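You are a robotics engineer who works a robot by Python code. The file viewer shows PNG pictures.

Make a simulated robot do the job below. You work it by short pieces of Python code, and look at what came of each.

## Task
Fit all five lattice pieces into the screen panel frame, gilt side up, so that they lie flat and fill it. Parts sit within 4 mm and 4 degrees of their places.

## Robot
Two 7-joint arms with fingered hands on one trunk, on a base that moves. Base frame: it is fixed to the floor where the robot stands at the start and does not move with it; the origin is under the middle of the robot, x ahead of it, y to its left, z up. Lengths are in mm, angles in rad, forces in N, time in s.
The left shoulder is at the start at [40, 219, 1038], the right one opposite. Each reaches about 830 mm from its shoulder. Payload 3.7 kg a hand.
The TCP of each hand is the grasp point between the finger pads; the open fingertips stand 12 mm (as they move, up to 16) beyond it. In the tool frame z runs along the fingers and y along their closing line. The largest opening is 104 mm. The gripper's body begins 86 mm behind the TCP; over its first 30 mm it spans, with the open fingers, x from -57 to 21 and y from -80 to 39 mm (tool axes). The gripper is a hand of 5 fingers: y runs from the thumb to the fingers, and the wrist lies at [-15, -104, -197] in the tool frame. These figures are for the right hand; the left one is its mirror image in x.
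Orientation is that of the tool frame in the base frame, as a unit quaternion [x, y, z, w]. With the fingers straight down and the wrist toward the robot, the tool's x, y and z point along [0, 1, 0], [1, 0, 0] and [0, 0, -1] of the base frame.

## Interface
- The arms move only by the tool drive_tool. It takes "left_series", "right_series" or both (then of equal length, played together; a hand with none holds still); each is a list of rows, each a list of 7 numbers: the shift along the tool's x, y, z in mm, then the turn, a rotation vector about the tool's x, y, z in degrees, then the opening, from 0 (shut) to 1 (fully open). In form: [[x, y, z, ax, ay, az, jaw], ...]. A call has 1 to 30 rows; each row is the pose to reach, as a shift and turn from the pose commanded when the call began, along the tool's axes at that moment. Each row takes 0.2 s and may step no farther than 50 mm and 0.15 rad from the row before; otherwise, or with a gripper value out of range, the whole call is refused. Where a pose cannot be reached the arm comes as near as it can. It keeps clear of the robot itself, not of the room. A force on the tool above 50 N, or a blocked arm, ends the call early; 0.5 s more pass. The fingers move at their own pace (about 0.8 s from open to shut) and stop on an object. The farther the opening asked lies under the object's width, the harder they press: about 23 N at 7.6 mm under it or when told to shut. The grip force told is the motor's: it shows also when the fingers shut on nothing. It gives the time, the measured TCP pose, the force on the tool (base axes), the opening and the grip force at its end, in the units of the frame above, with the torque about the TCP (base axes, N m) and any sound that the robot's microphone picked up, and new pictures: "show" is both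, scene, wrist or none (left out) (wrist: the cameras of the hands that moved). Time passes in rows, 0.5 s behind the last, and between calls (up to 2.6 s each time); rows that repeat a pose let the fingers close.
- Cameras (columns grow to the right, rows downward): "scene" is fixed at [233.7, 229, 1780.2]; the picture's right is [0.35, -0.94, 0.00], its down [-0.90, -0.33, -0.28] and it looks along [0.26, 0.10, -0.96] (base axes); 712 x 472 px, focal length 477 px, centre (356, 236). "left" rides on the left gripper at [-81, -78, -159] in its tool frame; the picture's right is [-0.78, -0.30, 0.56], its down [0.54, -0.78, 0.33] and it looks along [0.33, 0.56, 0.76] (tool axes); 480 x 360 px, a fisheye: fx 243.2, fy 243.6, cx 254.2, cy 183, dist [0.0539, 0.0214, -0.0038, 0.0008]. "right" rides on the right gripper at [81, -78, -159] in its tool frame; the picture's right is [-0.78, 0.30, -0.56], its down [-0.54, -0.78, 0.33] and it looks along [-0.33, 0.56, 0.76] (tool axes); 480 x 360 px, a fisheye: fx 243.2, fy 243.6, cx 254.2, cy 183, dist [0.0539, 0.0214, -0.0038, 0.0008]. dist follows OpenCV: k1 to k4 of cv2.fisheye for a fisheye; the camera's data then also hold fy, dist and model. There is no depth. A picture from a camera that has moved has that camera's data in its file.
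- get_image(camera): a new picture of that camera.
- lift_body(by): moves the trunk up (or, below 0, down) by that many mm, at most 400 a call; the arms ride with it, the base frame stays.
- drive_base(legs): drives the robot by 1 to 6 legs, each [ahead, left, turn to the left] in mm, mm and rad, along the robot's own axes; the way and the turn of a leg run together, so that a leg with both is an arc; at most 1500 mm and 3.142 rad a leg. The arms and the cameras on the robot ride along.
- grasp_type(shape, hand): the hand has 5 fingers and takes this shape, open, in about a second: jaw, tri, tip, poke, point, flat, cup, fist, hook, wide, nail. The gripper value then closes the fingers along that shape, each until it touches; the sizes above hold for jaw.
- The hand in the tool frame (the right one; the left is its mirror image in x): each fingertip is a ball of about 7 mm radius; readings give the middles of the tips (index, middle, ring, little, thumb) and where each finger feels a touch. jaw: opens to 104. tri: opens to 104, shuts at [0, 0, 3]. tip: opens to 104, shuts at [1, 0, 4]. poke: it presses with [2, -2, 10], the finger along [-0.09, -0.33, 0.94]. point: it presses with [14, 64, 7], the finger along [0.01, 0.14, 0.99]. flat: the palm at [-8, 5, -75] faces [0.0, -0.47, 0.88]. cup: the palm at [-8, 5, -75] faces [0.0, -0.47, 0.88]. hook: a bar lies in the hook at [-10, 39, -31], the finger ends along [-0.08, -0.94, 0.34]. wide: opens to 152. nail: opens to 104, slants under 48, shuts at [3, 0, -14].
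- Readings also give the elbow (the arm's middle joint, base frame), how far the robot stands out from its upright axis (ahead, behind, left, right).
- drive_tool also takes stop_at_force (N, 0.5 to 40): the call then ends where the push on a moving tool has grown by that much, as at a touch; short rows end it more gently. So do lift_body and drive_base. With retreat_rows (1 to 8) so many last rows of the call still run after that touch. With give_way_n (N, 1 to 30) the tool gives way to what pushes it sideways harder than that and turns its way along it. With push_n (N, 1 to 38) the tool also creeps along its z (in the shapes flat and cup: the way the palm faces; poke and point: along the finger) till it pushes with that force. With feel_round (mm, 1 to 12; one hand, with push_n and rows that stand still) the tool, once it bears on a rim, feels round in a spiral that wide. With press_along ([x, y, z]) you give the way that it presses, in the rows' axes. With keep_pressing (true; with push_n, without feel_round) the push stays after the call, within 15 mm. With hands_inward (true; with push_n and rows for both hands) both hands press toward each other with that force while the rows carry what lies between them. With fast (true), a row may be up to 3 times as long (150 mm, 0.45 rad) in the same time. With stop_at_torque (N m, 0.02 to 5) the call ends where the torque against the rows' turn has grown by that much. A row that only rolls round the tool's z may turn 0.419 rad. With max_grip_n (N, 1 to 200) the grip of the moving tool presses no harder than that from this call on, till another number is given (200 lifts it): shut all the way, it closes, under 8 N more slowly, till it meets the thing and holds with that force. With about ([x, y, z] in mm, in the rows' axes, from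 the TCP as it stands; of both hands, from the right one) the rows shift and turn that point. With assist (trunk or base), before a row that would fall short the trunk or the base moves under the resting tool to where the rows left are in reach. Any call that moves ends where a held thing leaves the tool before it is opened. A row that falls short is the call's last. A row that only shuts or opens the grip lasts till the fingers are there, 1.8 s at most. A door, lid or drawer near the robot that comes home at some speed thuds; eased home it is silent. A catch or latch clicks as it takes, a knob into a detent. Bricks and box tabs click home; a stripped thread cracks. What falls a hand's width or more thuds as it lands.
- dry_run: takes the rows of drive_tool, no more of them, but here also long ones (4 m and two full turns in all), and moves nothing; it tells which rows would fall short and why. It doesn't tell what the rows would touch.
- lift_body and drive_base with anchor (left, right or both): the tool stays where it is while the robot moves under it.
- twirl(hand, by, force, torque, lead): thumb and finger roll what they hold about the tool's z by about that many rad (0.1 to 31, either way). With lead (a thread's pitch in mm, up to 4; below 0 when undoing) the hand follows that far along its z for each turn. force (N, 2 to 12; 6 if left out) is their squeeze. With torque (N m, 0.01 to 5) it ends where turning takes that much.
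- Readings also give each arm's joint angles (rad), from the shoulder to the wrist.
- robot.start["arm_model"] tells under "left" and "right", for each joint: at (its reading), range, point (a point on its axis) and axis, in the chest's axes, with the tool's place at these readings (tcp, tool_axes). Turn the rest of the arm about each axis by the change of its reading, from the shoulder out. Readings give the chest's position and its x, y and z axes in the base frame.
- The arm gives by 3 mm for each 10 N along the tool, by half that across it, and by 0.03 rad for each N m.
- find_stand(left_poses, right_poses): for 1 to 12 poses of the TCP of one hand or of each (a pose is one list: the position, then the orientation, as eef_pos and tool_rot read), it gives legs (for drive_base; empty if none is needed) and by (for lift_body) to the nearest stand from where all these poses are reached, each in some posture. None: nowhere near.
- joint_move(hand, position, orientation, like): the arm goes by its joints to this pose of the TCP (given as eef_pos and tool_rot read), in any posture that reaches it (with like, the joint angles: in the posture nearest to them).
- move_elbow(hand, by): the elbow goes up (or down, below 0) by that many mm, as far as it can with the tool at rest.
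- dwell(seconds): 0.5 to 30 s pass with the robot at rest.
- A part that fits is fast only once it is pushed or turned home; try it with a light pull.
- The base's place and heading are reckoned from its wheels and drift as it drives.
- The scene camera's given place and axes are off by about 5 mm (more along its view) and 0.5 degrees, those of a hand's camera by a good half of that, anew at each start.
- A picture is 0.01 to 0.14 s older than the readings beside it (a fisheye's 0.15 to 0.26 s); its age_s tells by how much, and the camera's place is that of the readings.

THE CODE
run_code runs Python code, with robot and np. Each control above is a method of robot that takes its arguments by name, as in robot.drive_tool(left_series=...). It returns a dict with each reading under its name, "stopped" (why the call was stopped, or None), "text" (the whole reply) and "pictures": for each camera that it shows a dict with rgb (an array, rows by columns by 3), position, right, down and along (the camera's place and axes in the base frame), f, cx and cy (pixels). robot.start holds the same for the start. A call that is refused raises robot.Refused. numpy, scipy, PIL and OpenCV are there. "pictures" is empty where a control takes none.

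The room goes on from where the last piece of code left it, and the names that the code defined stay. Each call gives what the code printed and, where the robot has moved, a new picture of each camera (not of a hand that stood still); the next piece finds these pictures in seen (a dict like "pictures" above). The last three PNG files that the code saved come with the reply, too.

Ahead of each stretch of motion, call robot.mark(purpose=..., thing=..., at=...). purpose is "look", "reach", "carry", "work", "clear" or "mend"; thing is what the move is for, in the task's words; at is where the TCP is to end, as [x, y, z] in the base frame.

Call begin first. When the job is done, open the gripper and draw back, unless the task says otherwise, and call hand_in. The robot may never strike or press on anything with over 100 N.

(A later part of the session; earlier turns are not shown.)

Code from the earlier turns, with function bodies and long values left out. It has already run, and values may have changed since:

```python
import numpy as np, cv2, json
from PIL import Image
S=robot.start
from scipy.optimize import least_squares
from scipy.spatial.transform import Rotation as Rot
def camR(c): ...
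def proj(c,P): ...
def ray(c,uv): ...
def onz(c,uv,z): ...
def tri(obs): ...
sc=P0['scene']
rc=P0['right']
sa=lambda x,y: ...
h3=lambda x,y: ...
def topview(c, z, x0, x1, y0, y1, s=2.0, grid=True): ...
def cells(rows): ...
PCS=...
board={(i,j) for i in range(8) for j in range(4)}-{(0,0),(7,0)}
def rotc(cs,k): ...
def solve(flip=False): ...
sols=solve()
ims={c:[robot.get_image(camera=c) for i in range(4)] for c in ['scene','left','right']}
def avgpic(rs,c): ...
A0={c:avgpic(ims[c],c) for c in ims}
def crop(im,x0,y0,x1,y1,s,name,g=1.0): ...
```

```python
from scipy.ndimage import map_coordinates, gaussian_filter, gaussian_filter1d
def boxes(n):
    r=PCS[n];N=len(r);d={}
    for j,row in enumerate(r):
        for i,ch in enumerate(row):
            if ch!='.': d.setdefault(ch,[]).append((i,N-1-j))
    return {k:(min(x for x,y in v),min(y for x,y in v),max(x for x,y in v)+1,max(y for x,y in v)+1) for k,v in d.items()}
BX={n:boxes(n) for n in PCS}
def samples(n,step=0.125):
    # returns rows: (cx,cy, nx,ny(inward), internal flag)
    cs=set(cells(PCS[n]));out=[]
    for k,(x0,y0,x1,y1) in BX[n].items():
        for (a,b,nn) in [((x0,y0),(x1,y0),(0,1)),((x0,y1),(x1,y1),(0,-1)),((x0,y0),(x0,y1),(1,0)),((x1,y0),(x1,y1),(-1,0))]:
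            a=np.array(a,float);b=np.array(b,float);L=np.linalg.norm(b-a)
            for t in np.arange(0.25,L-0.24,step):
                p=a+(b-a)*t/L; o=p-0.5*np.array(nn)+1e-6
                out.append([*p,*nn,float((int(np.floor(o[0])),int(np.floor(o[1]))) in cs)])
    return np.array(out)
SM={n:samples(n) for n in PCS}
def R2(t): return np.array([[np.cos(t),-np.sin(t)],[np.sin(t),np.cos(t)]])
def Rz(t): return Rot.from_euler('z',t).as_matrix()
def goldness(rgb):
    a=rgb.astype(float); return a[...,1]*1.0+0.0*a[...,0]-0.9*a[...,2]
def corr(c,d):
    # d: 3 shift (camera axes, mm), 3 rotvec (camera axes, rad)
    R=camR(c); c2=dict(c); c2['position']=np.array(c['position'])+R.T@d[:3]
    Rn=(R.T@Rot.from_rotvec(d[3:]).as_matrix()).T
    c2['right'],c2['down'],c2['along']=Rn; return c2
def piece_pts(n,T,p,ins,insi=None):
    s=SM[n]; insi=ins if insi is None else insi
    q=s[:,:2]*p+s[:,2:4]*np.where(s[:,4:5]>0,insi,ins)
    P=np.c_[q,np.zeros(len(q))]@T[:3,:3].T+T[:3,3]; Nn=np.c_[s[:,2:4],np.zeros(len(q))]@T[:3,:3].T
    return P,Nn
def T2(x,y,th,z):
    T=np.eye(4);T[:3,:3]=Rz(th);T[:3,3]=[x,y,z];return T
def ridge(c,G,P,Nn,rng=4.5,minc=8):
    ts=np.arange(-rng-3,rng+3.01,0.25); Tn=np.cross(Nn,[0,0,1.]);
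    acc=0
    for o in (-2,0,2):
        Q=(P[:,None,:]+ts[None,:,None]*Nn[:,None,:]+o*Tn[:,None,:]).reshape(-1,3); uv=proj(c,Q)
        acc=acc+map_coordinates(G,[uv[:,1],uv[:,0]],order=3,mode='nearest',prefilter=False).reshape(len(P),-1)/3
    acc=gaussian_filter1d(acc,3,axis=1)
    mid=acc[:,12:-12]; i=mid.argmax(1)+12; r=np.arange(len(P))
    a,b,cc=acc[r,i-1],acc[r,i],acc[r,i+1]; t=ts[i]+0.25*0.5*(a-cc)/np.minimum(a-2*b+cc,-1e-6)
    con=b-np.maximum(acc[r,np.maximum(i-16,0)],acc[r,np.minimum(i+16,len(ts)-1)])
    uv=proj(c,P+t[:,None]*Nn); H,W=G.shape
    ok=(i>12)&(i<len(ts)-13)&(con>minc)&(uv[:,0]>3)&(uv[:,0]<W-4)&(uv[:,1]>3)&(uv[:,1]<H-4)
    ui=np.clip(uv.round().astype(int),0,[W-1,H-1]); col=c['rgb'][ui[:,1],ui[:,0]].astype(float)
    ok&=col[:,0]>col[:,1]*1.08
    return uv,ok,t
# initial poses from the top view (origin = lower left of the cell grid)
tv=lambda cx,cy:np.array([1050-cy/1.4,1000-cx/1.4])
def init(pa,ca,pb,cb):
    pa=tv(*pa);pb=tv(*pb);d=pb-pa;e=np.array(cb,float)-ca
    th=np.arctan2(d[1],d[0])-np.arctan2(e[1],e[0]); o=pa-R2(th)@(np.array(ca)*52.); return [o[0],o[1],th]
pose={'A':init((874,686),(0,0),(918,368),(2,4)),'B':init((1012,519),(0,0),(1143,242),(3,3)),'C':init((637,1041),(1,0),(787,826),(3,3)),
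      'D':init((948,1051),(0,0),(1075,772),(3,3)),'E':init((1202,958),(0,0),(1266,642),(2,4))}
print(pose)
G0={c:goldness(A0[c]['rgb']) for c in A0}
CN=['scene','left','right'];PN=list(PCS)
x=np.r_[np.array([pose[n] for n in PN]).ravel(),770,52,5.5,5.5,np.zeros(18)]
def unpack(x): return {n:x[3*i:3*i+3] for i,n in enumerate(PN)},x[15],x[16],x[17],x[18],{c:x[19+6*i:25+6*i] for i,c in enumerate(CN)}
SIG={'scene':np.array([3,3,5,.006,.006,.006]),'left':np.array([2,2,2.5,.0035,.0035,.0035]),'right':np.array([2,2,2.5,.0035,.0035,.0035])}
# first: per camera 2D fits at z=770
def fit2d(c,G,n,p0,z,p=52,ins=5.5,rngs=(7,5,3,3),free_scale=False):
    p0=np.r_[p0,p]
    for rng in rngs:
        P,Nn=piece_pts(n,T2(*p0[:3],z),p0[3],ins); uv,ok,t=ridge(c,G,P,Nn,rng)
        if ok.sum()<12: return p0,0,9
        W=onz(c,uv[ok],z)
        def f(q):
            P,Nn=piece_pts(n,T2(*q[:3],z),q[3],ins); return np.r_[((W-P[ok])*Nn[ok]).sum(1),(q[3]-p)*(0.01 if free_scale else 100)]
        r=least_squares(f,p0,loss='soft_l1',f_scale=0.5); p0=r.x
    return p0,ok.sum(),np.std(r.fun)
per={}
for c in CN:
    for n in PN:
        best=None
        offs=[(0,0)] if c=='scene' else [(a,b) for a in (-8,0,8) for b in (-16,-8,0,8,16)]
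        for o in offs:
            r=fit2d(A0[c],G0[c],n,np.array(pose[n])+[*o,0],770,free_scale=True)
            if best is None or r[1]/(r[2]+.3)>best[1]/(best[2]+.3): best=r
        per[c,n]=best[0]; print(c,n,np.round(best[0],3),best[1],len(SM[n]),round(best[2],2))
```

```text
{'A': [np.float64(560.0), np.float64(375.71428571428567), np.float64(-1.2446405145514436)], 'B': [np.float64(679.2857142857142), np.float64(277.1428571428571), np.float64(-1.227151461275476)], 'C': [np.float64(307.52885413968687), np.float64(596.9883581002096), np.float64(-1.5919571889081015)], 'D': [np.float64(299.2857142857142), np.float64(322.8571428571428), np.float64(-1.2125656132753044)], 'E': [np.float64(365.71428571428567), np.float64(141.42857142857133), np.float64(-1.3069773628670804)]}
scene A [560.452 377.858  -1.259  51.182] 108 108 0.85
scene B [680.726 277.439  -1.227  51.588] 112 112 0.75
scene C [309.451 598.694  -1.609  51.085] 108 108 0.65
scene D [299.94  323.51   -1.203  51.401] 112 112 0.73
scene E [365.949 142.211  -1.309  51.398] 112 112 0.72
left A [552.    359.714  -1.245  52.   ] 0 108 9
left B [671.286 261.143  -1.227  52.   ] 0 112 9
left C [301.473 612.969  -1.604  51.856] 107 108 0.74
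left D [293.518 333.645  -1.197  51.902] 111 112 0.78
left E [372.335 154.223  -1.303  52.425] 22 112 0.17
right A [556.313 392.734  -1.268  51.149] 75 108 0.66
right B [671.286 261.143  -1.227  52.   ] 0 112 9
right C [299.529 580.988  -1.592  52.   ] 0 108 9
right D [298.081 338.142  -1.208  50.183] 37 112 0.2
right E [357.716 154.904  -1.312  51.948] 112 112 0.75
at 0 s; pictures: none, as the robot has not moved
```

```python
for n in PN: x[3*PN.index(n):3*PN.index(n)+3]=per['scene',n][:3]+[-7,13,0.002]
x[16]=51.6
# scene initial correction
def f(d):
    c=corr(sc,d);r=[]
    for i,n in enumerate(PN):
        P,_=piece_pts(n,T2(*per['scene',n][:3],770),per['scene',n][3],5.5); Q,_=piece_pts(n,T2(*x[3*i:3*i+3],770),51.6,5.5)
        r.append((proj(c,Q)-proj(sc,P))[::10].ravel())
    return np.r_[np.concatenate(r),d/SIG['scene']]
x[19:25]=least_squares(f,np.zeros(6),x_scale=SIG['scene']).x
def ba(x,rngs):
    for rng in rngs:
        ps,z,p,ins,insi,cd=unpack(x);obs=[]
        for c in CN:
            cc=corr(A0[c],cd[c])
            for n in PN:
                P,Nn=piece_pts(n,T2(*ps[n],z),p,ins,insi); uv,ok,t=ridge(cc,G0[c],P,Nn,rng,minc=3)
                if ok.sum()>10: obs.append((c,n,uv[ok],ok))
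        def f(x,split=False):
            ps,z,p,ins,insi,cd=unpack(x);r=[]
            cs={c:corr(A0[c],cd[c]) for c in CN}
            for c,n,uv,ok in obs:
                P,Nn=piece_pts(n,T2(*ps[n],z),p,ins,insi); r.append(((onz(cs[c],uv,z)-P[ok])*Nn[ok]).sum(1))
            if split: return r
            return np.r_[np.concatenate(r)/1.0,np.concatenate([cd[c]/SIG[c] for c in CN])]
        r=least_squares(f,x,loss='soft_l1',f_scale=1.5,x_scale='jac');x=r.x
    for o,e in zip(obs,f(x,True)): print(o[0],o[1],len(e),np.round(e.mean(),2),np.round(e.std(),2))
    return x,r
x,r=ba(x,(7,6,4,3,3))
np.set_printoptions(precision=3,suppress=True,linewidth=160)
print(unpack(x)); cov=np.linalg.inv(r.jac.T@r.jac);print(np.sqrt(np.diag(cov)))
```

```text
scene A 108 -0.03 0.16
scene B 112 -0.01 0.16
scene C 108 -0.06 0.1
scene D 112 -0.01 0.12
scene E 112 -0.0 0.1
left A 93 -0.01 0.3
left B 69 0.02 0.41
left C 108 -0.02 0.15
left D 112 0.0 0.13
left E 74 0.01 0.19
right A 103 0.05 0.19
right B 79 0.1 0.25
right D 50 -0.0 0.08
right E 112 -0.0 0.09
({'A': array([548.147, 387.055,  -1.256]), 'B': array([666.911, 288.317,  -1.229]), 'C': array([299.988, 607.114,  -1.607]), 'D': array([290.448, 332.462,  -1.201]), 'E': array([355.866, 153.533,  -1.307])}, np.float64(779.6582502827781), np.float64(51.71069227298843), np.float64(6.742867423884587), np.float64(6.723484997352551), {'scene': array([-2.462,  2.138,  0.074, -0.001, -0.009,  0.   ]), 'left': array([ 0.057, -0.982,  0.989,  0.003,  0.007,  0.002]), 'right': array([ 0.48 , -0.041, -0.332,  0.003,  0.   , -0.005])})
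[2.484 1.877 0.003 3.152 1.83  0.003 1.836 2.781 0.003 1.57  1.568 0.003 1.677 1.67  0.003 3.701 0.352 0.069 0.067 2.329 2.086 3.67  0.002 0.002 0.003 1.563
 1.67  1.741 0.002 0.002 0.002 1.572 1.528 2.021 0.002 0.002 0.002]
at 0 s; pictures: none, as the robot has not moved
```

```python
ps,ZT,PT,INS,_,CD=unpack(x)
CC={c:corr(A0[c],CD[c]) for c in CN}
def rect(c,T,u0,u1,v0,v1,s=6,g=0.7,lines=None,z=0):
    W=int((u1-u0)*s);H=int((v1-v0)*s)
    cc,rr=np.meshgrid(np.arange(W),np.arange(H))
    P=np.c_[(u0+cc/s).ravel(),(v1-rr/s).ravel(),np.full(W*H,z)]@T[:3,:3].T+T[:3,3]
    uv=proj(c,P).astype(np.float32)
    out=cv2.remap(c['rgb'],uv[:,0].reshape(H,W),uv[:,1].reshape(H,W),cv2.INTER_CUBIC)
    out=(255*(out/255.)**g).astype(np.uint8)
    if lines:
        for k in range(int(np.ceil(u0/lines)),int(u1//lines)+1):
            q=int(round((k*lines-u0)*s)); out[::3,min(q,W-1)]=(0,255,255)
        for k in range(int(np.ceil(v0/lines)),int(v1//lines)+1):
            q=int(round((v1-k*lines)*s)); out[min(q,H-1),::3]=(0,255,255)
    return out
TE=T2(*ps['E'],ZT);TD=T2(*ps['D'],ZT)
Image.fromarray(np.hstack([rect(CC['right'],TE,-20,125,-20,225,5,lines=PT),rect(CC['scene'],TE,-20,125,-20,225,5,lines=PT)])).save('a.png')
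ros=[onz(CC['scene'],sa(153,424),ZT)[0],onz(CC['scene'],sa(785,456),ZT)[0]]
d=ros[1]-ros[0];print(ros,np.linalg.norm(d)/7)
thF=np.arctan2(d[1],d[0]);oF=(ros[0]+ros[1])[:2]/2-R2(thF)@np.array([4*PT,.5*PT])
TF=T2(*oF,thF,ZT);print(oF,thF)
Image.fromarray(rect(CC['scene'],TF,-45,470,-45,250,3,lines=PT)).save('b.png')
print(tri([(CC['scene'],sa(785,456)),(CC['left'],(200+468/5-.4,20+611/5-.4)),(CC['right'],(149/5-.4,178/5-.4))]))
print(tri([(CC['scene'],sa(1503,131)),(CC['left'],h3(990,57)),(CC['right'],h3(683,155))]))
print(tri([(CC['scene'],(502,352)),(CC['right'],h3(556,887))]))
```

```text
[array([501.236, 825.953, 779.658]), array([608.536, 478.653, 779.658])] 51.92828355450187
[469.125 842.296] -1.2711444464357617
(array([606.563, 477.187, 784.318]), [array([0.1, 0.1]), array([-0.2,  0. ]), array([0., 0.])])
(array([966.841, 152.991, 760.356]), [array([ 0.1, -0.1]), array([-0. , -0.2]), array([-0.3,  0.1])])
(array([374.241, -21.766, 784.428]), [array([-0.1,  0.1]), array([ 0.2, -0.1])])
at 0 s; pictures: a.png, b.png
```

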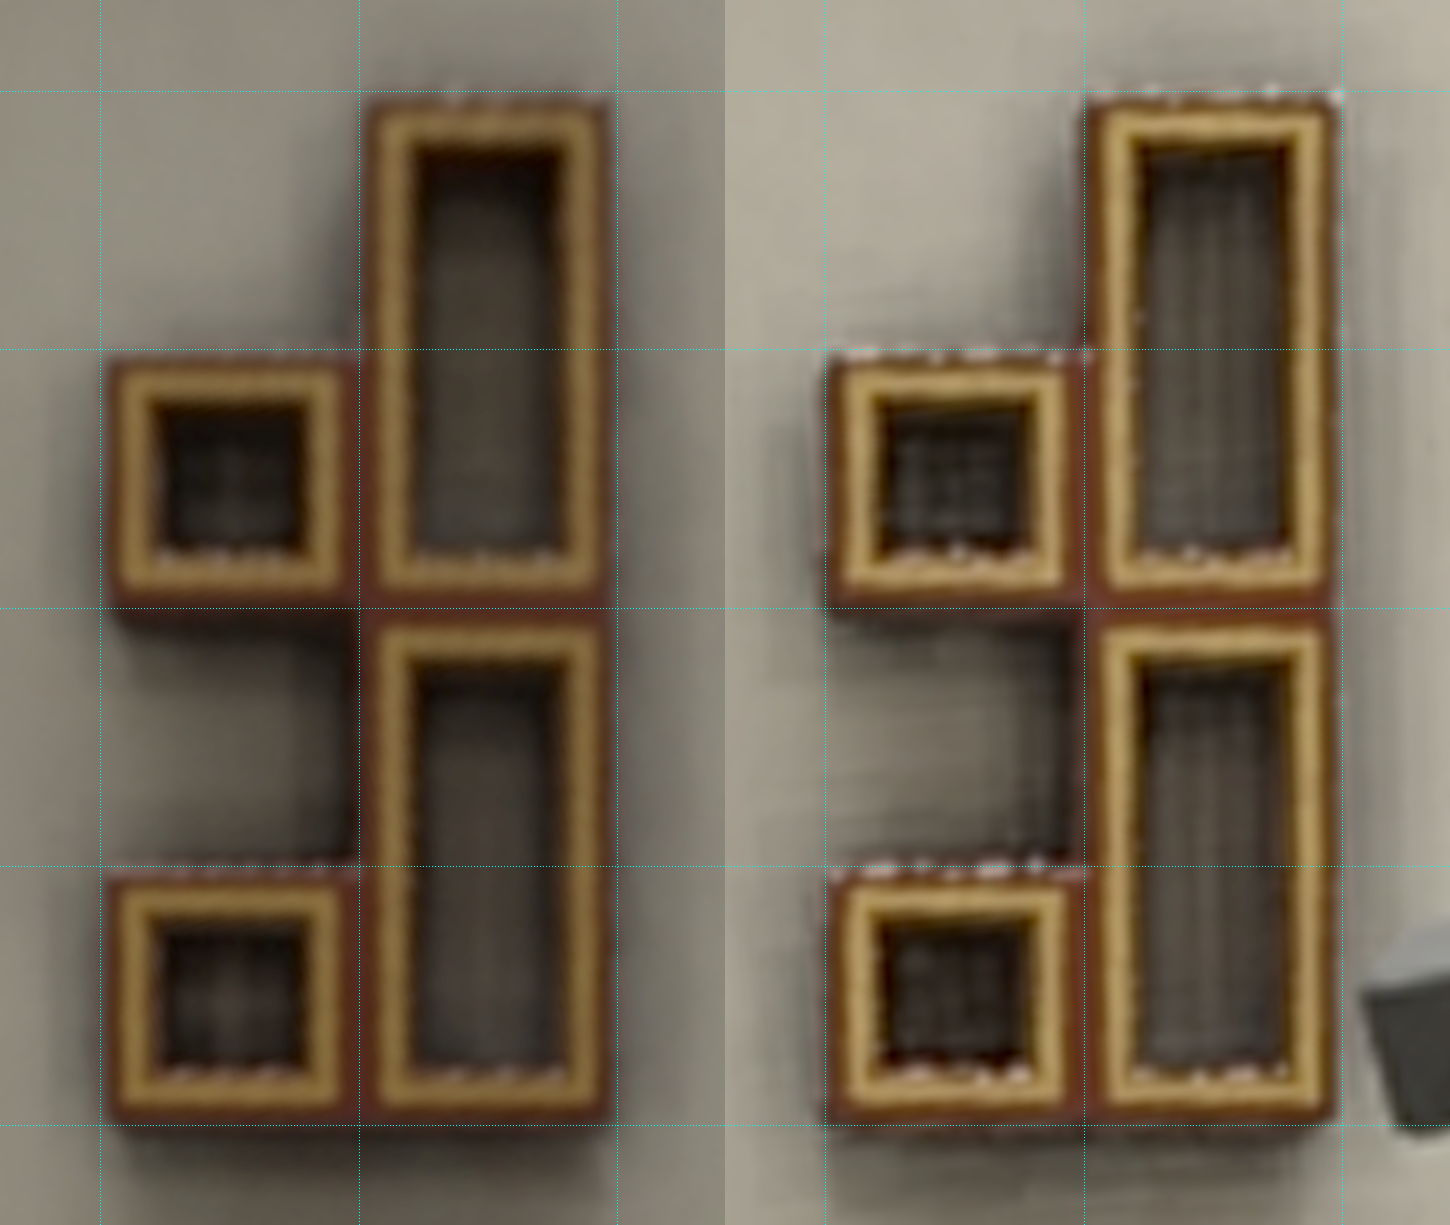

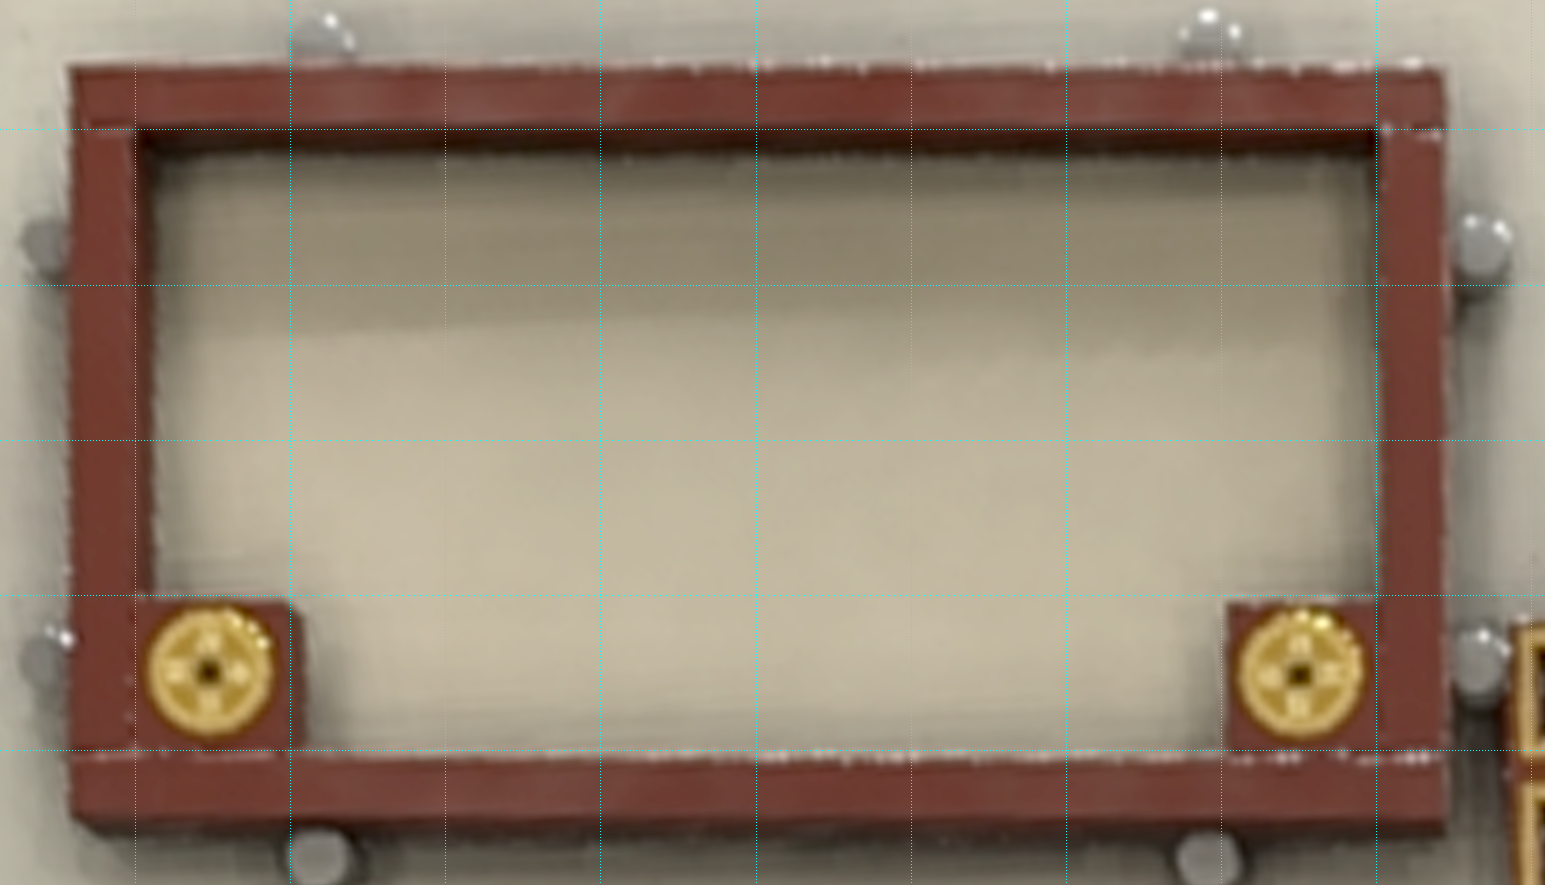

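```python
crop(A0['scene']['rgb'],250,320,600,472,4,'a.png',0.6)
crop(A0['right']['rgb'],0,200,330,360,4,'b.png',0.6)
crop(A0['scene']['rgb'],470,60,712,380,4,'c.png',0.6)
```

```text
at 0 s; pictures: a.png, b.png, c.png
```

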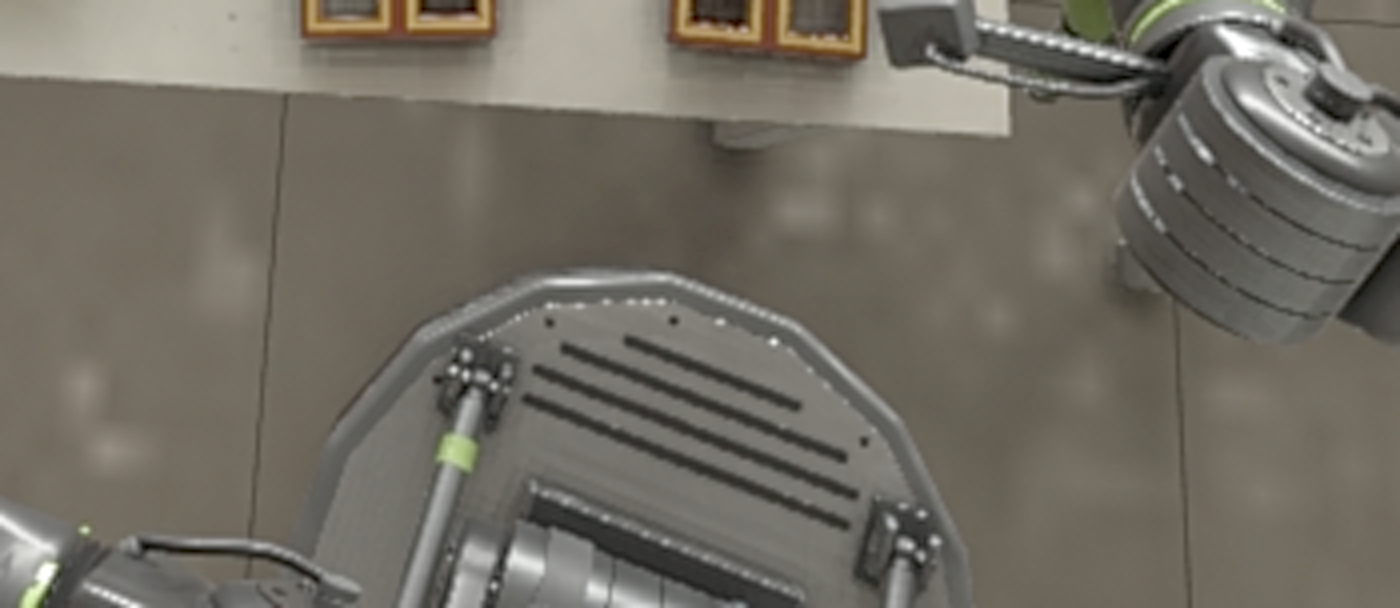

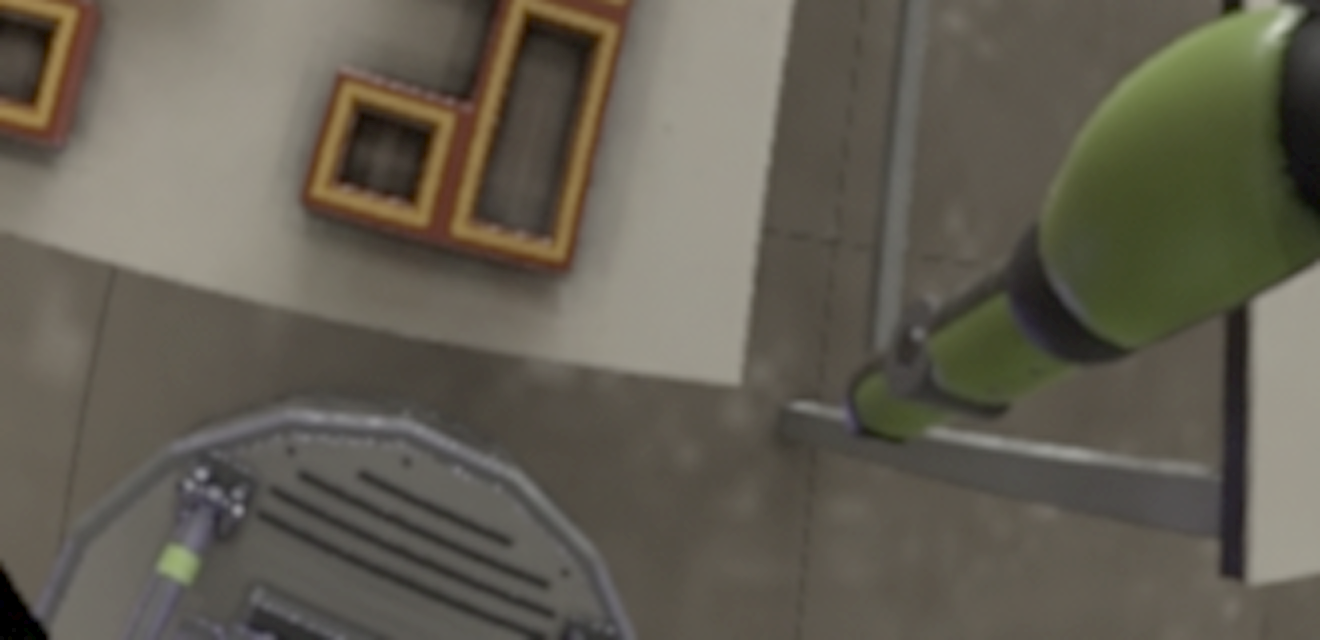

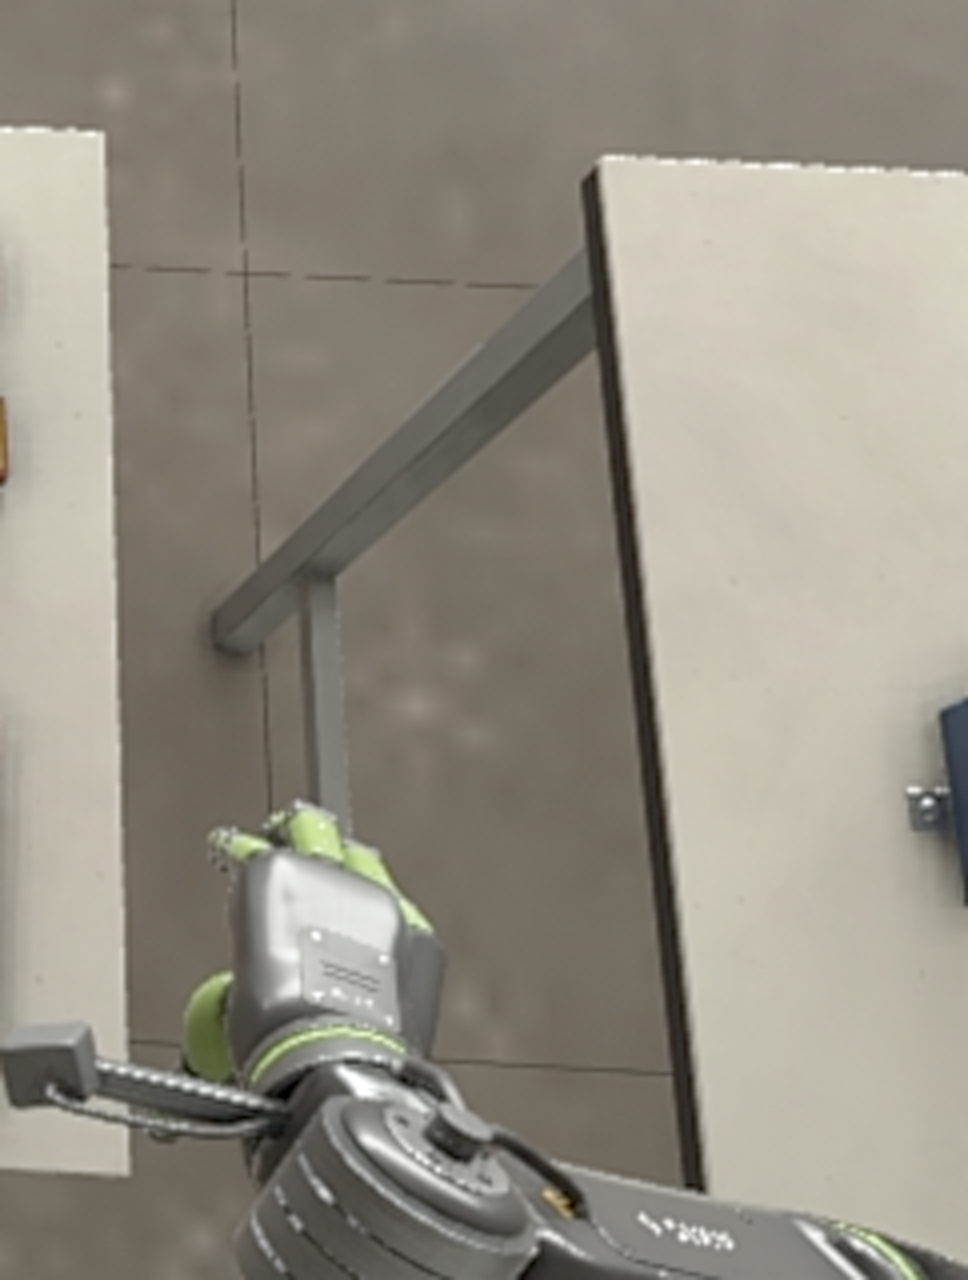

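```python
a4=lambda x,y:(250+x/4-.4,320+y/4-.4); b4=lambda x,y:(x/4-.4,200+y/4-.4)
print(tri([(CC['scene'],a4(673,321)),(CC['right'],b4(407,462))]))
print(tri([(CC['scene'],a4(456,452)),(CC['right'],b4(178,564))]))
print(onz(CC['scene'],[a4(670,272),a4(800,322),a4(968,560),a4(325,440)],230))
UH=np.array([np.cos(thF),np.sin(thF)]);VH=np.array([-np.sin(thF),np.cos(thF)])
uv_=lambda P:np.array([np.array(P)[...,:2]@UH,np.array(P)[...,:2]@VH]).T
xy_=lambda u,v:u*UH+v*VH
print('leg',uv_(onz(CC['scene'],[a4(715,140),a4(760,148)],0)))
print('edge',uv_(onz(CC['scene'],[(502,352),(260,339),(0,323),(496,92),(14,70),(620,100)],760)))
print('frame',uv_(oF),{n:(uv_(ps[n][:2]),np.degrees(ps[n][2]-thF)) for n in PN})
AM=S['arm_model']
def fk(h,q):
    m=AM[h];R=np.eye(3);t=np.zeros(3);pts=[];axs=[]
    for i in range(7):
        a=np.array(m['axis'][i]);a=a/np.linalg.norm(a);p=np.array(m['point'][i])
        pts.append(R@p+t);axs.append(R@a)
        th=q[i]-m['at'][i];K=np.array([[0,-a[2],a[1]],[a[2],0,-a[0]],[-a[1],a[0],0]])
        Ri=np.eye(3)+np.sin(th)*K+(1-np.cos(th))*K@K
        t=R@(p-Ri@p)+t;R=R@Ri
    return R@np.array(m['tcp'])+t,R@np.array(m['tool_axes']).T,np.array(pts),np.array(axs)
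def ik(h,P,R,q0,w=0.02,marg=0.05):
    rg=np.array(AM[h]['range']);lo=rg[:,0]+marg;hi=rg[:,1]-marg;q0=np.clip(q0,lo+1e-3,hi-1e-3)
    def f(q):
        p,r,_,_=fk(h,q);return np.r_[p-P,200*Rot.from_matrix(r@R.T).as_rotvec(),w*(q-q0)]
    def J(q):
        p,r,pts,axs=fk(h,q);return np.vstack([np.cross(axs,p-pts).T,200*axs.T,w*np.eye(7)])
    r=least_squares(f,q0,jac=J,bounds=(lo,hi),max_nfev=60);return r.x,np.linalg.norm(r.fun[:6])
RD=np.array([[0,1,0],[1,0,0],[0,0,-1.]])
TH0=thF+np.pi/2  # heading that faces the table
def Rtool(yaw_deg): return Rz(TH0+np.radians(yaw_deg))@RD
def tochest(P,R,b,zc=1037):
    # b=(u,v,phi deg)
    Rb=Rz(TH0+np.radians(b[2]));return Rb.T@(np.array(P)-np.r_[xy_(b[0],b[1]),zc]),Rb.T@R
print(fk('left',S['left_joint angles'])[:2])
```

```text
(array([225.77 ,  42.749, 253.458]), [array([0.1, 0.1]), array([-0.1, -0.1])])
(array([ 87.746, 166.873, 319.01 ]), [array([0.2, 0.3]), array([-0.2, -0.3])])
[[ 259.097   53.767  230.   ]
 [ 259.335  -51.175  230.   ]
 [ 143.153 -217.807  230.   ]
 [  52.601  259.587  230.   ]]
leg [[ 89.451 375.946]
 [130.103 371.28 ]]
edge [[  138.465   352.8  ]
 [ -366.463   350.002]
 [ -923.624   351.136]
 [  140.621   970.   ]
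 [-1056.72    969.589]
 [  438.48    963.622]]
frame [-666.283  696.856] {'A': (array([-208.001,  637.975]), np.float64(0.8562121143272454)), 'B': (array([-78.606, 722.301]), np.float64(2.419855988674839)), 'C': (array([-491.508,  465.833]), np.float64(-19.234883562715623)), 'D': (array([-231.911,  375.645]), np.float64(4.032670156683756)), 'E': (array([-41.644, 385.33 ]), np.float64(-2.0405541766204913))}
(array([318.802, 490.957,  42.714]), array([[ 0.001,  1.   ,  0.001],
       [ 1.   , -0.001,  0.003],
       [ 0.003,  0.001, -1.   ]]))
at 0 s; pictures: none, as the robot has not moved
```

```python
SOL=sols[0]
def target_T(n,TF,p):
    _,k,dx,dy,_=SOL[n]
    # cell (x,y) -> rot(x,y)+(dx,dy); point map about the cell centre
    Rk=R2(k*np.pi/2); o=(np.array([dx,dy])+.5-Rk@np.array([.5,.5]))*p
    return TF@T2(o[0],o[1],k*np.pi/2,0)
def grasp_T(gx,gy,yaw,p,dz=0):
    T=np.eye(4);T[:3,:3]=Rz(np.pi/2+np.radians(yaw))@RD;T[:3,3]=[gx*p,gy*p,dz];return T
GR={'E':('E',1.1,1.5,90),'D':('D',0.9,1.43,90),'B':('B',2,.57,90),'A':('A',1.167,1,0),'C':('C',1.5,1,0),
    'A2':('A',1.1,2.57,-90),'B2':('B',1.57,2,0),'D2':('D',.57,2,0),'E2':('E',.5,.9,0),'C2':('C',2,1.57,-90)}
POS={}
for g,(n,gx,gy,yaw) in GR.items():
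    G=grasp_T(gx,gy,yaw,PT,-3); POS[g+'p']=T2(*ps[n],ZT)@G; POS[g+'t']=target_T(n,TF,PT)@G
    print(g,uv_(POS[g+'p'][:3,3]),uv_(POS[g+'t'][:3,3]))
def swivel_ik(h,P,R,seeds):
    out=[]
    for q0 in seeds:
        q,e=ik(h,P,R,np.array(q0,float),w=0.01,marg=0.02)
        if e<0.5: out.append(q)
    return out
def margin(h,q):
    rg=np.array(AM[h]['range']);return np.minimum(q-rg[:,0],rg[:,1]-q)
def best_ik(h,P,R,q0):
    rg=np.array(AM[h]['range']);mid=rg.mean(1);hw=(rg[:,1]-rg[:,0])/2
    q,e=ik(h,P,R,q0,w=0.01,marg=0.01)
    if e>0.5: return q,e
    def f(q):
        p,r,pts,_=fk(h,q);s=(q-mid)/hw
        side=pts[3][1]*(1 if h=='left' else -1)
        return np.r_[p-P,200*Rot.from_matrix(r@R.T).as_rotvec(),0.5*s**4,0.005*max(0,230-side),0.005*max(0,-130-pts[3][2])]
    r=least_squares(f,q,bounds=(rg[:,0],rg[:,1]),max_nfev=40);return r.x,np.linalg.norm(r.fun[:6])
QR=np.array(S['right_joint angles']);QL=np.array(S['left_joint angles'])
import time
def ev(h,b,keys,zc=1037,dz=0):
    for k in keys:
        T=POS[k];P,R=tochest(T[:3,3]+[0,0,dz],T[:3,:3],b,zc);q,e=best_ik(h,P,R,QR if h=='right' else QL)
        _,_,pts,_=fk(h,q)
        print(' ',k,'e%.1f'%e,np.round(q,2),'m%.2f'%margin(h,q).min(),'elb',pts[3].round(),'wr',pts[5].round())
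for b in [(-330,107,50),(-370,130,40),(-400,130,25)]:
    print(b);ev('right',b,[a+s for a in 'EDBAC' for s in 'pt'])
```

```text
E [ 17.964 460.821] [-537.006  743.396]
D [-190.686  452.681] [-333.783  857.159]
B [ 23.479 756.117] [-636.808  800.278]
A [-148.434  690.582] [-459.44   860.624]
C [-401.237  489.103] [-381.874  748.567]
A2 [-153.112  771.707] [-540.626  857.159]
B2 [ -1.859 829.058] [-562.862  822.513]
D2 [-209.782  480.883] [-304.308  874.224]
E2 [-14.148 430.919] [-568.033  774.422]
C2 [-367.114  508.415] [-356.019  778.042]
(-330, 107, 50)
  Ep e16.4 [ 0.88  2.56 -2.06  1.86  2.85 -1.03 -2.32] m0.01 elb [-163. -412.  155.] wr [ -99. -587.  -72.]
  Et e0.0 [ 1.38  0.89 -1.5   1.58  0.8  -1.51  1.61] m0.50 elb [ 251. -455.  -40.] wr [ 489. -284.  -63.]
  Dp e3.2 [ 0.66  2.46 -1.71  2.5   2.85 -0.4  -2.03] m0.01 elb [-106. -437.  183.] wr [  51. -442.  -65.]
  Dt e0.0 [ 1.08  1.37 -1.18  1.54  0.88 -1.18  1.18] m0.83 elb [ 116. -528.  -33.] wr [ 406. -502.  -63.]
  Bp e0.0 [ 1.92  1.84 -1.97  0.67  2.17 -1.67 -1.9 ] m0.34 elb [ -21. -532.  -30.] wr [  80. -806.  -63.]
  Bt e0.0 [ 1.38  0.49 -1.39  0.89  0.76 -1.36  1.33] m0.65 elb [ 323. -355.  -51.] wr [ 602. -264.  -63.]
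  Ap e0.0 [ 1.02  2.16 -1.54  2.24  0.78 -0.78  1.42] m0.28 elb [ -97. -496.   85.] wr [ 156. -495.  -63.]
  At e0.0 [ 1.2   0.87 -0.85  0.62  1.66 -1.3  -1.12] m0.58 elb [ 245. -455.  -66.] wr [ 513. -573.  -63.]
  Cp e1.0 [ 1.6   0.82 -1.91  2.5   1.18 -2.    2.9 ] m0.01 elb [ 270. -440.    1.] wr [ 250. -154.  -63.]
  Ct e0.0 [ 1.22  1.37 -1.38  1.94  0.8  -1.4   1.54] m0.57 elb [ 119. -528.  -26.] wr [ 374. -388.  -63.]
(-370, 130, 40)
  Ep e0.0 [ 1.05  2.57 -1.91  1.88  2.61 -1.1  -2.13] m0.00 elb [-186. -410.  121.] wr [ -55. -598.  -63.]
  Et e0.0 [ 1.41  0.74 -1.54  1.61  0.8  -1.51  1.61] m0.50 elb [ 284. -421.  -40.] wr [ 488. -211.  -63.]
  Dp e0.0 [ 0.84  2.39 -1.66  2.51  2.39 -0.53 -1.59] m0.01 elb [-125. -453.  143.] wr [  83. -438.  -63.]
  Dt e0.0 [ 1.19  1.22 -1.27  1.55  0.86 -1.2   1.15] m0.81 elb [ 161. -512.  -43.] wr [ 444. -440.  -63.]
  Bp e0.0 [ 1.26  1.61 -1.67  0.61  2.51 -1.61 -2.01] m0.35 elb [  45. -539.   -5.] wr [ 175. -796.  -63.]
  Bt e0.0 [ 1.36  0.35 -1.35  0.94  0.7  -1.39  1.32] m0.62 elb [ 338. -312.  -59.] wr [ 595. -171.  -63.]
  Ap e0.0 [ 1.24  2.03 -1.6   2.23  0.83 -0.9   1.23] m0.28 elb [ -76. -515.   38.] wr [ 197. -476.  -63.]
  At e0.0 [ 1.24  0.73 -0.92  0.65  1.65 -1.31 -1.11] m0.61 elb [ 277. -421.  -69.] wr [ 562. -491.  -63.]
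  Cp e5.9 [ 1.6   0.65 -1.91  2.5   1.19 -2.    2.9 ] m0.01 elb [ 303. -398.    1.] wr [ 236. -120.  -64.]
  Ct e0.0 [ 0.99  1.19 -1.08  1.95  0.72 -1.5   1.42] m0.51 elb [ 157. -509.  -67.] wr [ 392. -333.  -63.]
(-400, 130, 25)
  Ep e0.0 [ 1.38  2.28 -1.74  1.83  2.29 -1.3  -1.78] m0.29 elb [-149. -476.   33.] wr [  89. -619.  -63.]
  Et e0.0 [ 1.33  0.42 -1.4   1.4   0.71 -1.49  1.41] m0.52 elb [ 329. -333.  -68.] wr [ 513. -105.  -63.]
  Dp e0.0 [ 1.08  2.04 -1.52  2.4   2.08 -0.79 -1.2 ] m0.11 elb [ -72. -513.   60.] wr [ 181. -429.  -63.]
  Dt e0.0 [ 1.27  0.84 -1.29  1.31  0.84 -1.18  0.98] m0.82 elb [ 257. -445.  -61.] wr [ 530. -337.  -63.]
  Bp e8.0 [ 1.34  1.07 -1.19  0.13  1.93 -1.8  -2.09] m0.10 elb [ 204. -492.  -31.] wr [ 356. -741.  -61.]
  Bt e0.0 [ 1.44 -0.06 -1.51  0.52  0.86 -1.19  1.16] m0.34 elb [ 352. -183.  -39.] wr [607. -38. -63.]
  Ap e0.0 [ 0.68  1.67 -0.96  2.08  0.89 -0.93  1.15] m0.43 elb [  38. -539.   19.] wr [ 300. -436.  -63.]
  At e16.0 [ 1.41  0.25 -0.62  0.13  1.28 -1.31 -1.39] m0.10 elb [ 348. -288.  -32.] wr [ 634. -350.  -62.]
  Cp e0.0 [ 1.74  0.47 -2.02  2.44  1.14 -1.82  2.75] m0.08 elb [ 328. -348.   42.] wr [241. -89. -63.]
  Ct e0.0 [ 1.3   0.89 -1.41  1.77  0.77 -1.39  1.36] m0.61 elb [ 246. -456.  -54.] wr [ 452. -247.  -63.]
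at 0 s; pictures: none, as the robot has not moved
```

```python
LAST=dict(S)
def upd(r):
    global LAST
    for k,v in r.items():
        if k!='pictures': LAST[k]=v
    return r
def Tof(h,r=None):
    r=r or LAST;T=np.eye(4);T[:3,:3]=Rot.from_quat(r[h+'_tool_rot']).as_matrix();T[:3,3]=r[h+'_eef_pos'];return T
def up(T,dz): T=T.copy();T[2,3]+=dz;return T
def torows(T0,Ts,js):
    rows=[]
    for T,j in zip(Ts,js):
        D=np.linalg.inv(T0)@T
        rows.append([*map(float,D[:3,3]),*map(float,np.degrees(Rot.from_matrix(D[:3,:3]).as_rotvec())),float(j)])
    return rows
def path(T0,T1,j0,j1,ctrl=None,vmax=42,wmax=0.135,nmin=3,rot=(0,1),jaw=(0,1),ease=0.6):
    # Bezier path with eased timing
    pts=[T0[:3,3]]+[np.array(c,float) for c in (ctrl or [])]+[T1[:3,3]]
    def bez(s):
        p=list(pts)
        while len(p)>1: p=[a+(b-a)*s for a,b in zip(p,p[1:])]
        return p[0]
    rv=Rot.from_matrix(T1[:3,:3]@T0[:3,:3].T).as_rotvec()
    fr=lambda s,w:np.clip((s-w[0])/(w[1]-w[0]),0,1)
    ss=np.linspace(0,1,400);P=np.array([bez(s) for s in ss]);an=np.linalg.norm(rv)*fr(ss,rot)
    c=np.r_[0,np.cumsum(np.maximum(np.linalg.norm(np.diff(P,axis=0),axis=1)/vmax,np.diff(an)/wmax)+1e-9)]
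    for n in range(nmin,200):
        t=np.linspace(0,1,1001);a=min(0.5,2.5/n);v=np.clip(np.minimum(t,1-t)/a,0,1)*ease+(1-ease);e=np.r_[0,np.cumsum(v[1:])];e/=e[-1]
        u=np.interp(np.arange(n+1)/n,t,e)
        if np.diff(u).max()*c[-1]<=1: break
    Ts=[];js=[]
    for s in np.interp(u[1:]*c[-1],c,ss):
        T=np.eye(4);T[:3,3]=bez(s);T[:3,:3]=Rot.from_rotvec(rv*fr(s,rot)).as_matrix()@T0[:3,:3];Ts.append(T);js.append(j0+(j1-j0)*fr(s,jaw))
    return Ts,js
JAW={'left':1.0,'right':1.0}
def brief(r,h):
    T=Tof(h);rv=Rot.from_matrix(T[:3,:3]@RD.T).as_rotvec()
    print('t',r['time'],'stopped',r['stopped'],'| pos',T[:3,3],'rot',np.degrees(rv).round(2),'F',r[h+'_ft_force'],'M',r[h+'_moment'],'gap',r[h+'_finger_gap'],'grip',r[h+'_finger_force'])
    print('   q',r[h+'_joint angles'],'elbow',r[h+'_elbow'],'chest',r['chest position'],'tips',r[h+'_fingertips'])
    for k in r:
        if k not in S and k!='pictures': print('   ',k,r[k])
def drive(h,Ts,js,dry=False,**kw):
    rows=torows(Tof(h),Ts,js)
    if dry:
        r=robot.dry_run(**{h+'_series':rows});print(len(rows),'rows:',r['text']);return r
    r=upd(robot.drive_tool(**{h+'_series':rows},**kw));JAW[h]=js[-1];brief(r,h);return r
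GR['E']=('E',1.115,1.48,90)
TgE=T2(*ps['E'],ZT)@grasp_T(*GR['E'][1:],PT,0)
Ts,js=path(Tof('right'),up(TgE,70),1,0.24)
drive('right',Ts+[TgE],js+[.24],dry=True)
print(TgE)
for b in [(-400,130,12),(-420,135,15)]:
    print(b);ev('right',b,['Et','Dp','Dt']);ev('left',b,['Cp','Ct'])
```

```text
17 rows: every row is in reach
right fingertips at the last pose, as now bent (base frame): [[423.0, 172.0, 778.0], [439.0, 177.0, 777.0], [455.0, 181.0, 781.0], [470.0, 183.0, 800.0], [459.0, 60.0, 779.0]]
[[ -0.965  -0.261   0.    444.793]
 [ -0.261   0.965   0.    117.847]
 [  0.      0.     -1.    779.658]
 [  0.      0.      0.      1.   ]]
(-400, 130, 12)
  Et e0.0 [ 1.31  0.06 -1.35  1.1   0.64 -1.41  1.23] m0.46 elb [ 348. -221.  -76.] wr [523.  14. -63.]
  Dp e0.0 [ 0.88  1.65 -1.16  2.3   1.97 -0.91 -1.01] m0.22 elb [  39. -539.   10.] wr [ 273. -377.  -63.]
  Dt e0.0 [ 1.27  0.41 -1.15  0.98  0.74 -1.17  0.78] m0.81 elb [ 326. -332.  -80.] wr [ 592. -209.  -63.]
  Cp e0.0 [ 1.22  0.25 -1.5   2.15  0.65 -1.55  1.26] m0.37 elb [ 333.  277. -106.] wr [270.  -6. -63.]
  Ct e221.6 [-1.14  2.56  0.96  1.92  0.83 -0.46  1.66] m0.01 elb [293. 378. 105.] wr [413. 141. -19.]
(-420, 135, 15)
  Et e0.0 [ 1.28  0.21 -1.31  1.27  0.62 -1.47  1.27] m0.54 elb [ 342. -269.  -85.] wr [513. -32. -63.]
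  Dp e0.0 [ 0.79  1.82 -1.17  2.31  2.1  -0.83 -1.19] m0.20 elb [   1. -533.   48.] wr [ 242. -409.  -63.]
  Dt e0.0 [ 1.23  0.57 -1.13  1.13  0.75 -1.2   0.81] m0.81 elb [ 303. -377.  -84.] wr [ 571. -258.  -63.]
  Cp e0.0 [ 1.19  0.14 -1.49  2.08  0.63 -1.57  1.24] m0.43 elb [ 334.  240. -115.] wr [259. -39. -63.]
  Ct e250.8 [-1.14  2.56  0.99  1.97  0.79 -0.44  1.68] m0.01 elb [293. 378. 105.] wr [400. 133. -14.]
at 0 s; pictures: scene
```

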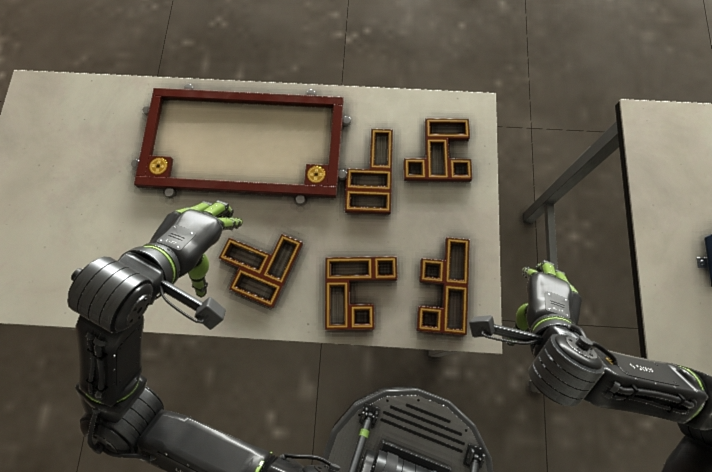

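```python
robot.mark(purpose='reach',thing='lattice piece (near right, E)',at=[float(v) for v in TgE[:3,3]])
r=upd(robot.grasp_type(shape='tri',hand='right'));brief(r,'right')
Ts,js=path(Tof('right'),up(TgE,60),1,0.24,ctrl=[TgE[:3,3]+[0,0,130]])
r=drive('right',Ts,js)
print(r['text'])
```

```text
t 0.9 stopped None | pos [ 426.1   21.4 1000.2] rot [-0.08  0.08  0.  ] F [0.3, 0.6, 0.2] M [0.01, -0.02, -0.01] gap 102.2 grip 0.1
   q [1.667, 0.187, -1.121, 1.878, 1.108, -2.011, 1.461] elbow [352.7, -261.8, 1077.5] chest [0.7, 2.8, 1037.2] tips [[7.1, 57.0, 3.0], [-9.1, 58.7, 4.0], [-24.8, -7.8, -50.1], [-36.0, -10.5, -55.8], [-0.2, -58.9, 1.7]]
t 5.2 stopped None | pos [445.1 118.6 841.4] rot [ -0.09   0.09 104.82] F [0.7, -0.3, -0.2] M [0.0, 0.0, -0.01] gap 24.6 grip 0.0
   q [1.332, 0.106, -1.236, 1.332, 1.663, -1.297, -0.691] elbow [349.6, -234.1, 977.9] chest [0.7, 2.2, 1047.0] tips [[9.3, 20.7, 4.1], [-8.3, 19.1, 4.1], [-25.7, -6.8, -54.7], [-37.3, -8.5, -61.2], [0.7, -20.8, 3.2]]
    right joints allow a turn about the tool's z of [2.967, -1.047]
time: 5.2
left_eef_pos: [321.9, 496.5, 1077.1]
left_tool_rot: [0.707, 0.707, -0.002, -0.001]
left_ft_force: [0.1, -0.3, 0.5]
left_moment: [0.0, -0.01, -0.01]
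left_finger_gap: 103.5
left_finger_force: 0.0
left_shape: jaw
left_fingertips: [[-5.6, 58.2, 3.2], [11.1, 58.7, 4.2], [28.0, 60.7, 0.6], [42.7, 57.4, -19.6], [-0.1, -59.0, 1.9]]
left_joint angles: [0.009, 1.477, 0.96, 1.813, 1.574, -1.901, 0.175]
left_elbow: [51.5, 534.5, 1032.5]
right_eef_pos: [445.1, 118.6, 841.4]
right_tool_rot: [-0.129, 0.992, -0.001, 0.0]
right_ft_force: [0.7, -0.3, -0.2]
right_moment: [0.0, 0.0, -0.01]
right_finger_gap: 24.6
right_finger_force: 0.0
right_shape: tri
right_fingertips: [[9.3, 20.7, 4.1], [-8.3, 19.1, 4.1], [-25.7, -6.8, -54.7], [-37.3, -8.5, -61.2], [0.7, -20.8, 3.2]]
right_joint angles: [1.332, 0.106, -1.236, 1.332, 1.663, -1.297, -0.691]
right_elbow: [349.6, -234.1, 977.9]
right joints allow a turn about the tool's z of: [2.967, -1.047]
trunk travel left (down, up): [-275.0, 196.0]
robot x, y, heading: [-0.6, 1.4, 0.002]
stands out: [540.0, 406.0, 595.0, 303.0]
chest position: [0.7, 2.2, 1047.0]
chest axes: [[1.0, 0.0, -0.001], [0.0, 1.0, -0.0025], [0.001, 0.0025, 1.0]]
at 5 s; pictures: scene, right
```

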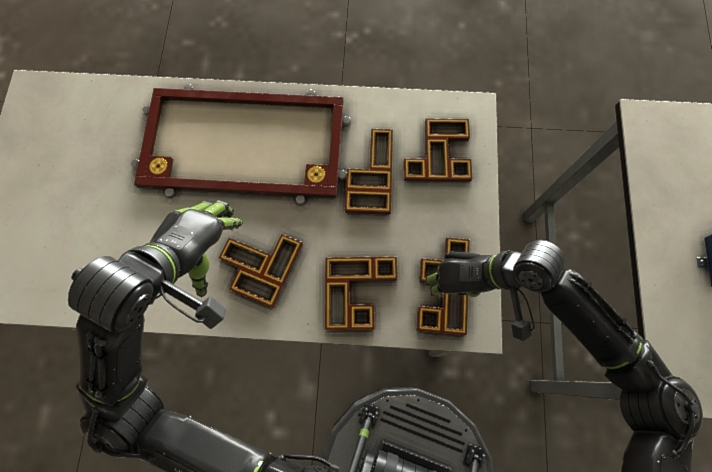

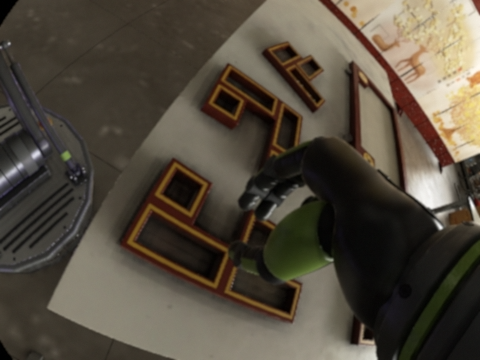

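```python
def shot(c,n=4):
    rs=[robot.get_image(camera=c) for i in range(n)];return avgpic(rs,c)
p1=shot('right')
crop(p1['rgb'],0,0,480,360,3,'a.png',0.65)
T=Tof('right');print(np.linalg.inv(T)@np.r_[p1['position'],1],camR(p1)@T[:3,:3])
T=Tof('right',S);print(np.linalg.inv(T)@np.r_[rc['position'],1],camR(rc)@T[:3,:3])
```

```text
[  82.391  -78.558 -160.023    1.   ] [[-0.777  0.297 -0.556]
 [-0.535 -0.777  0.333]
 [-0.333  0.556  0.762]]
[  81.5  -78.4 -160.     1. ] [[-0.776  0.295 -0.557]
 [-0.534 -0.777  0.332]
 [-0.335  0.556  0.761]]
at 5 s; pictures: a.png
```

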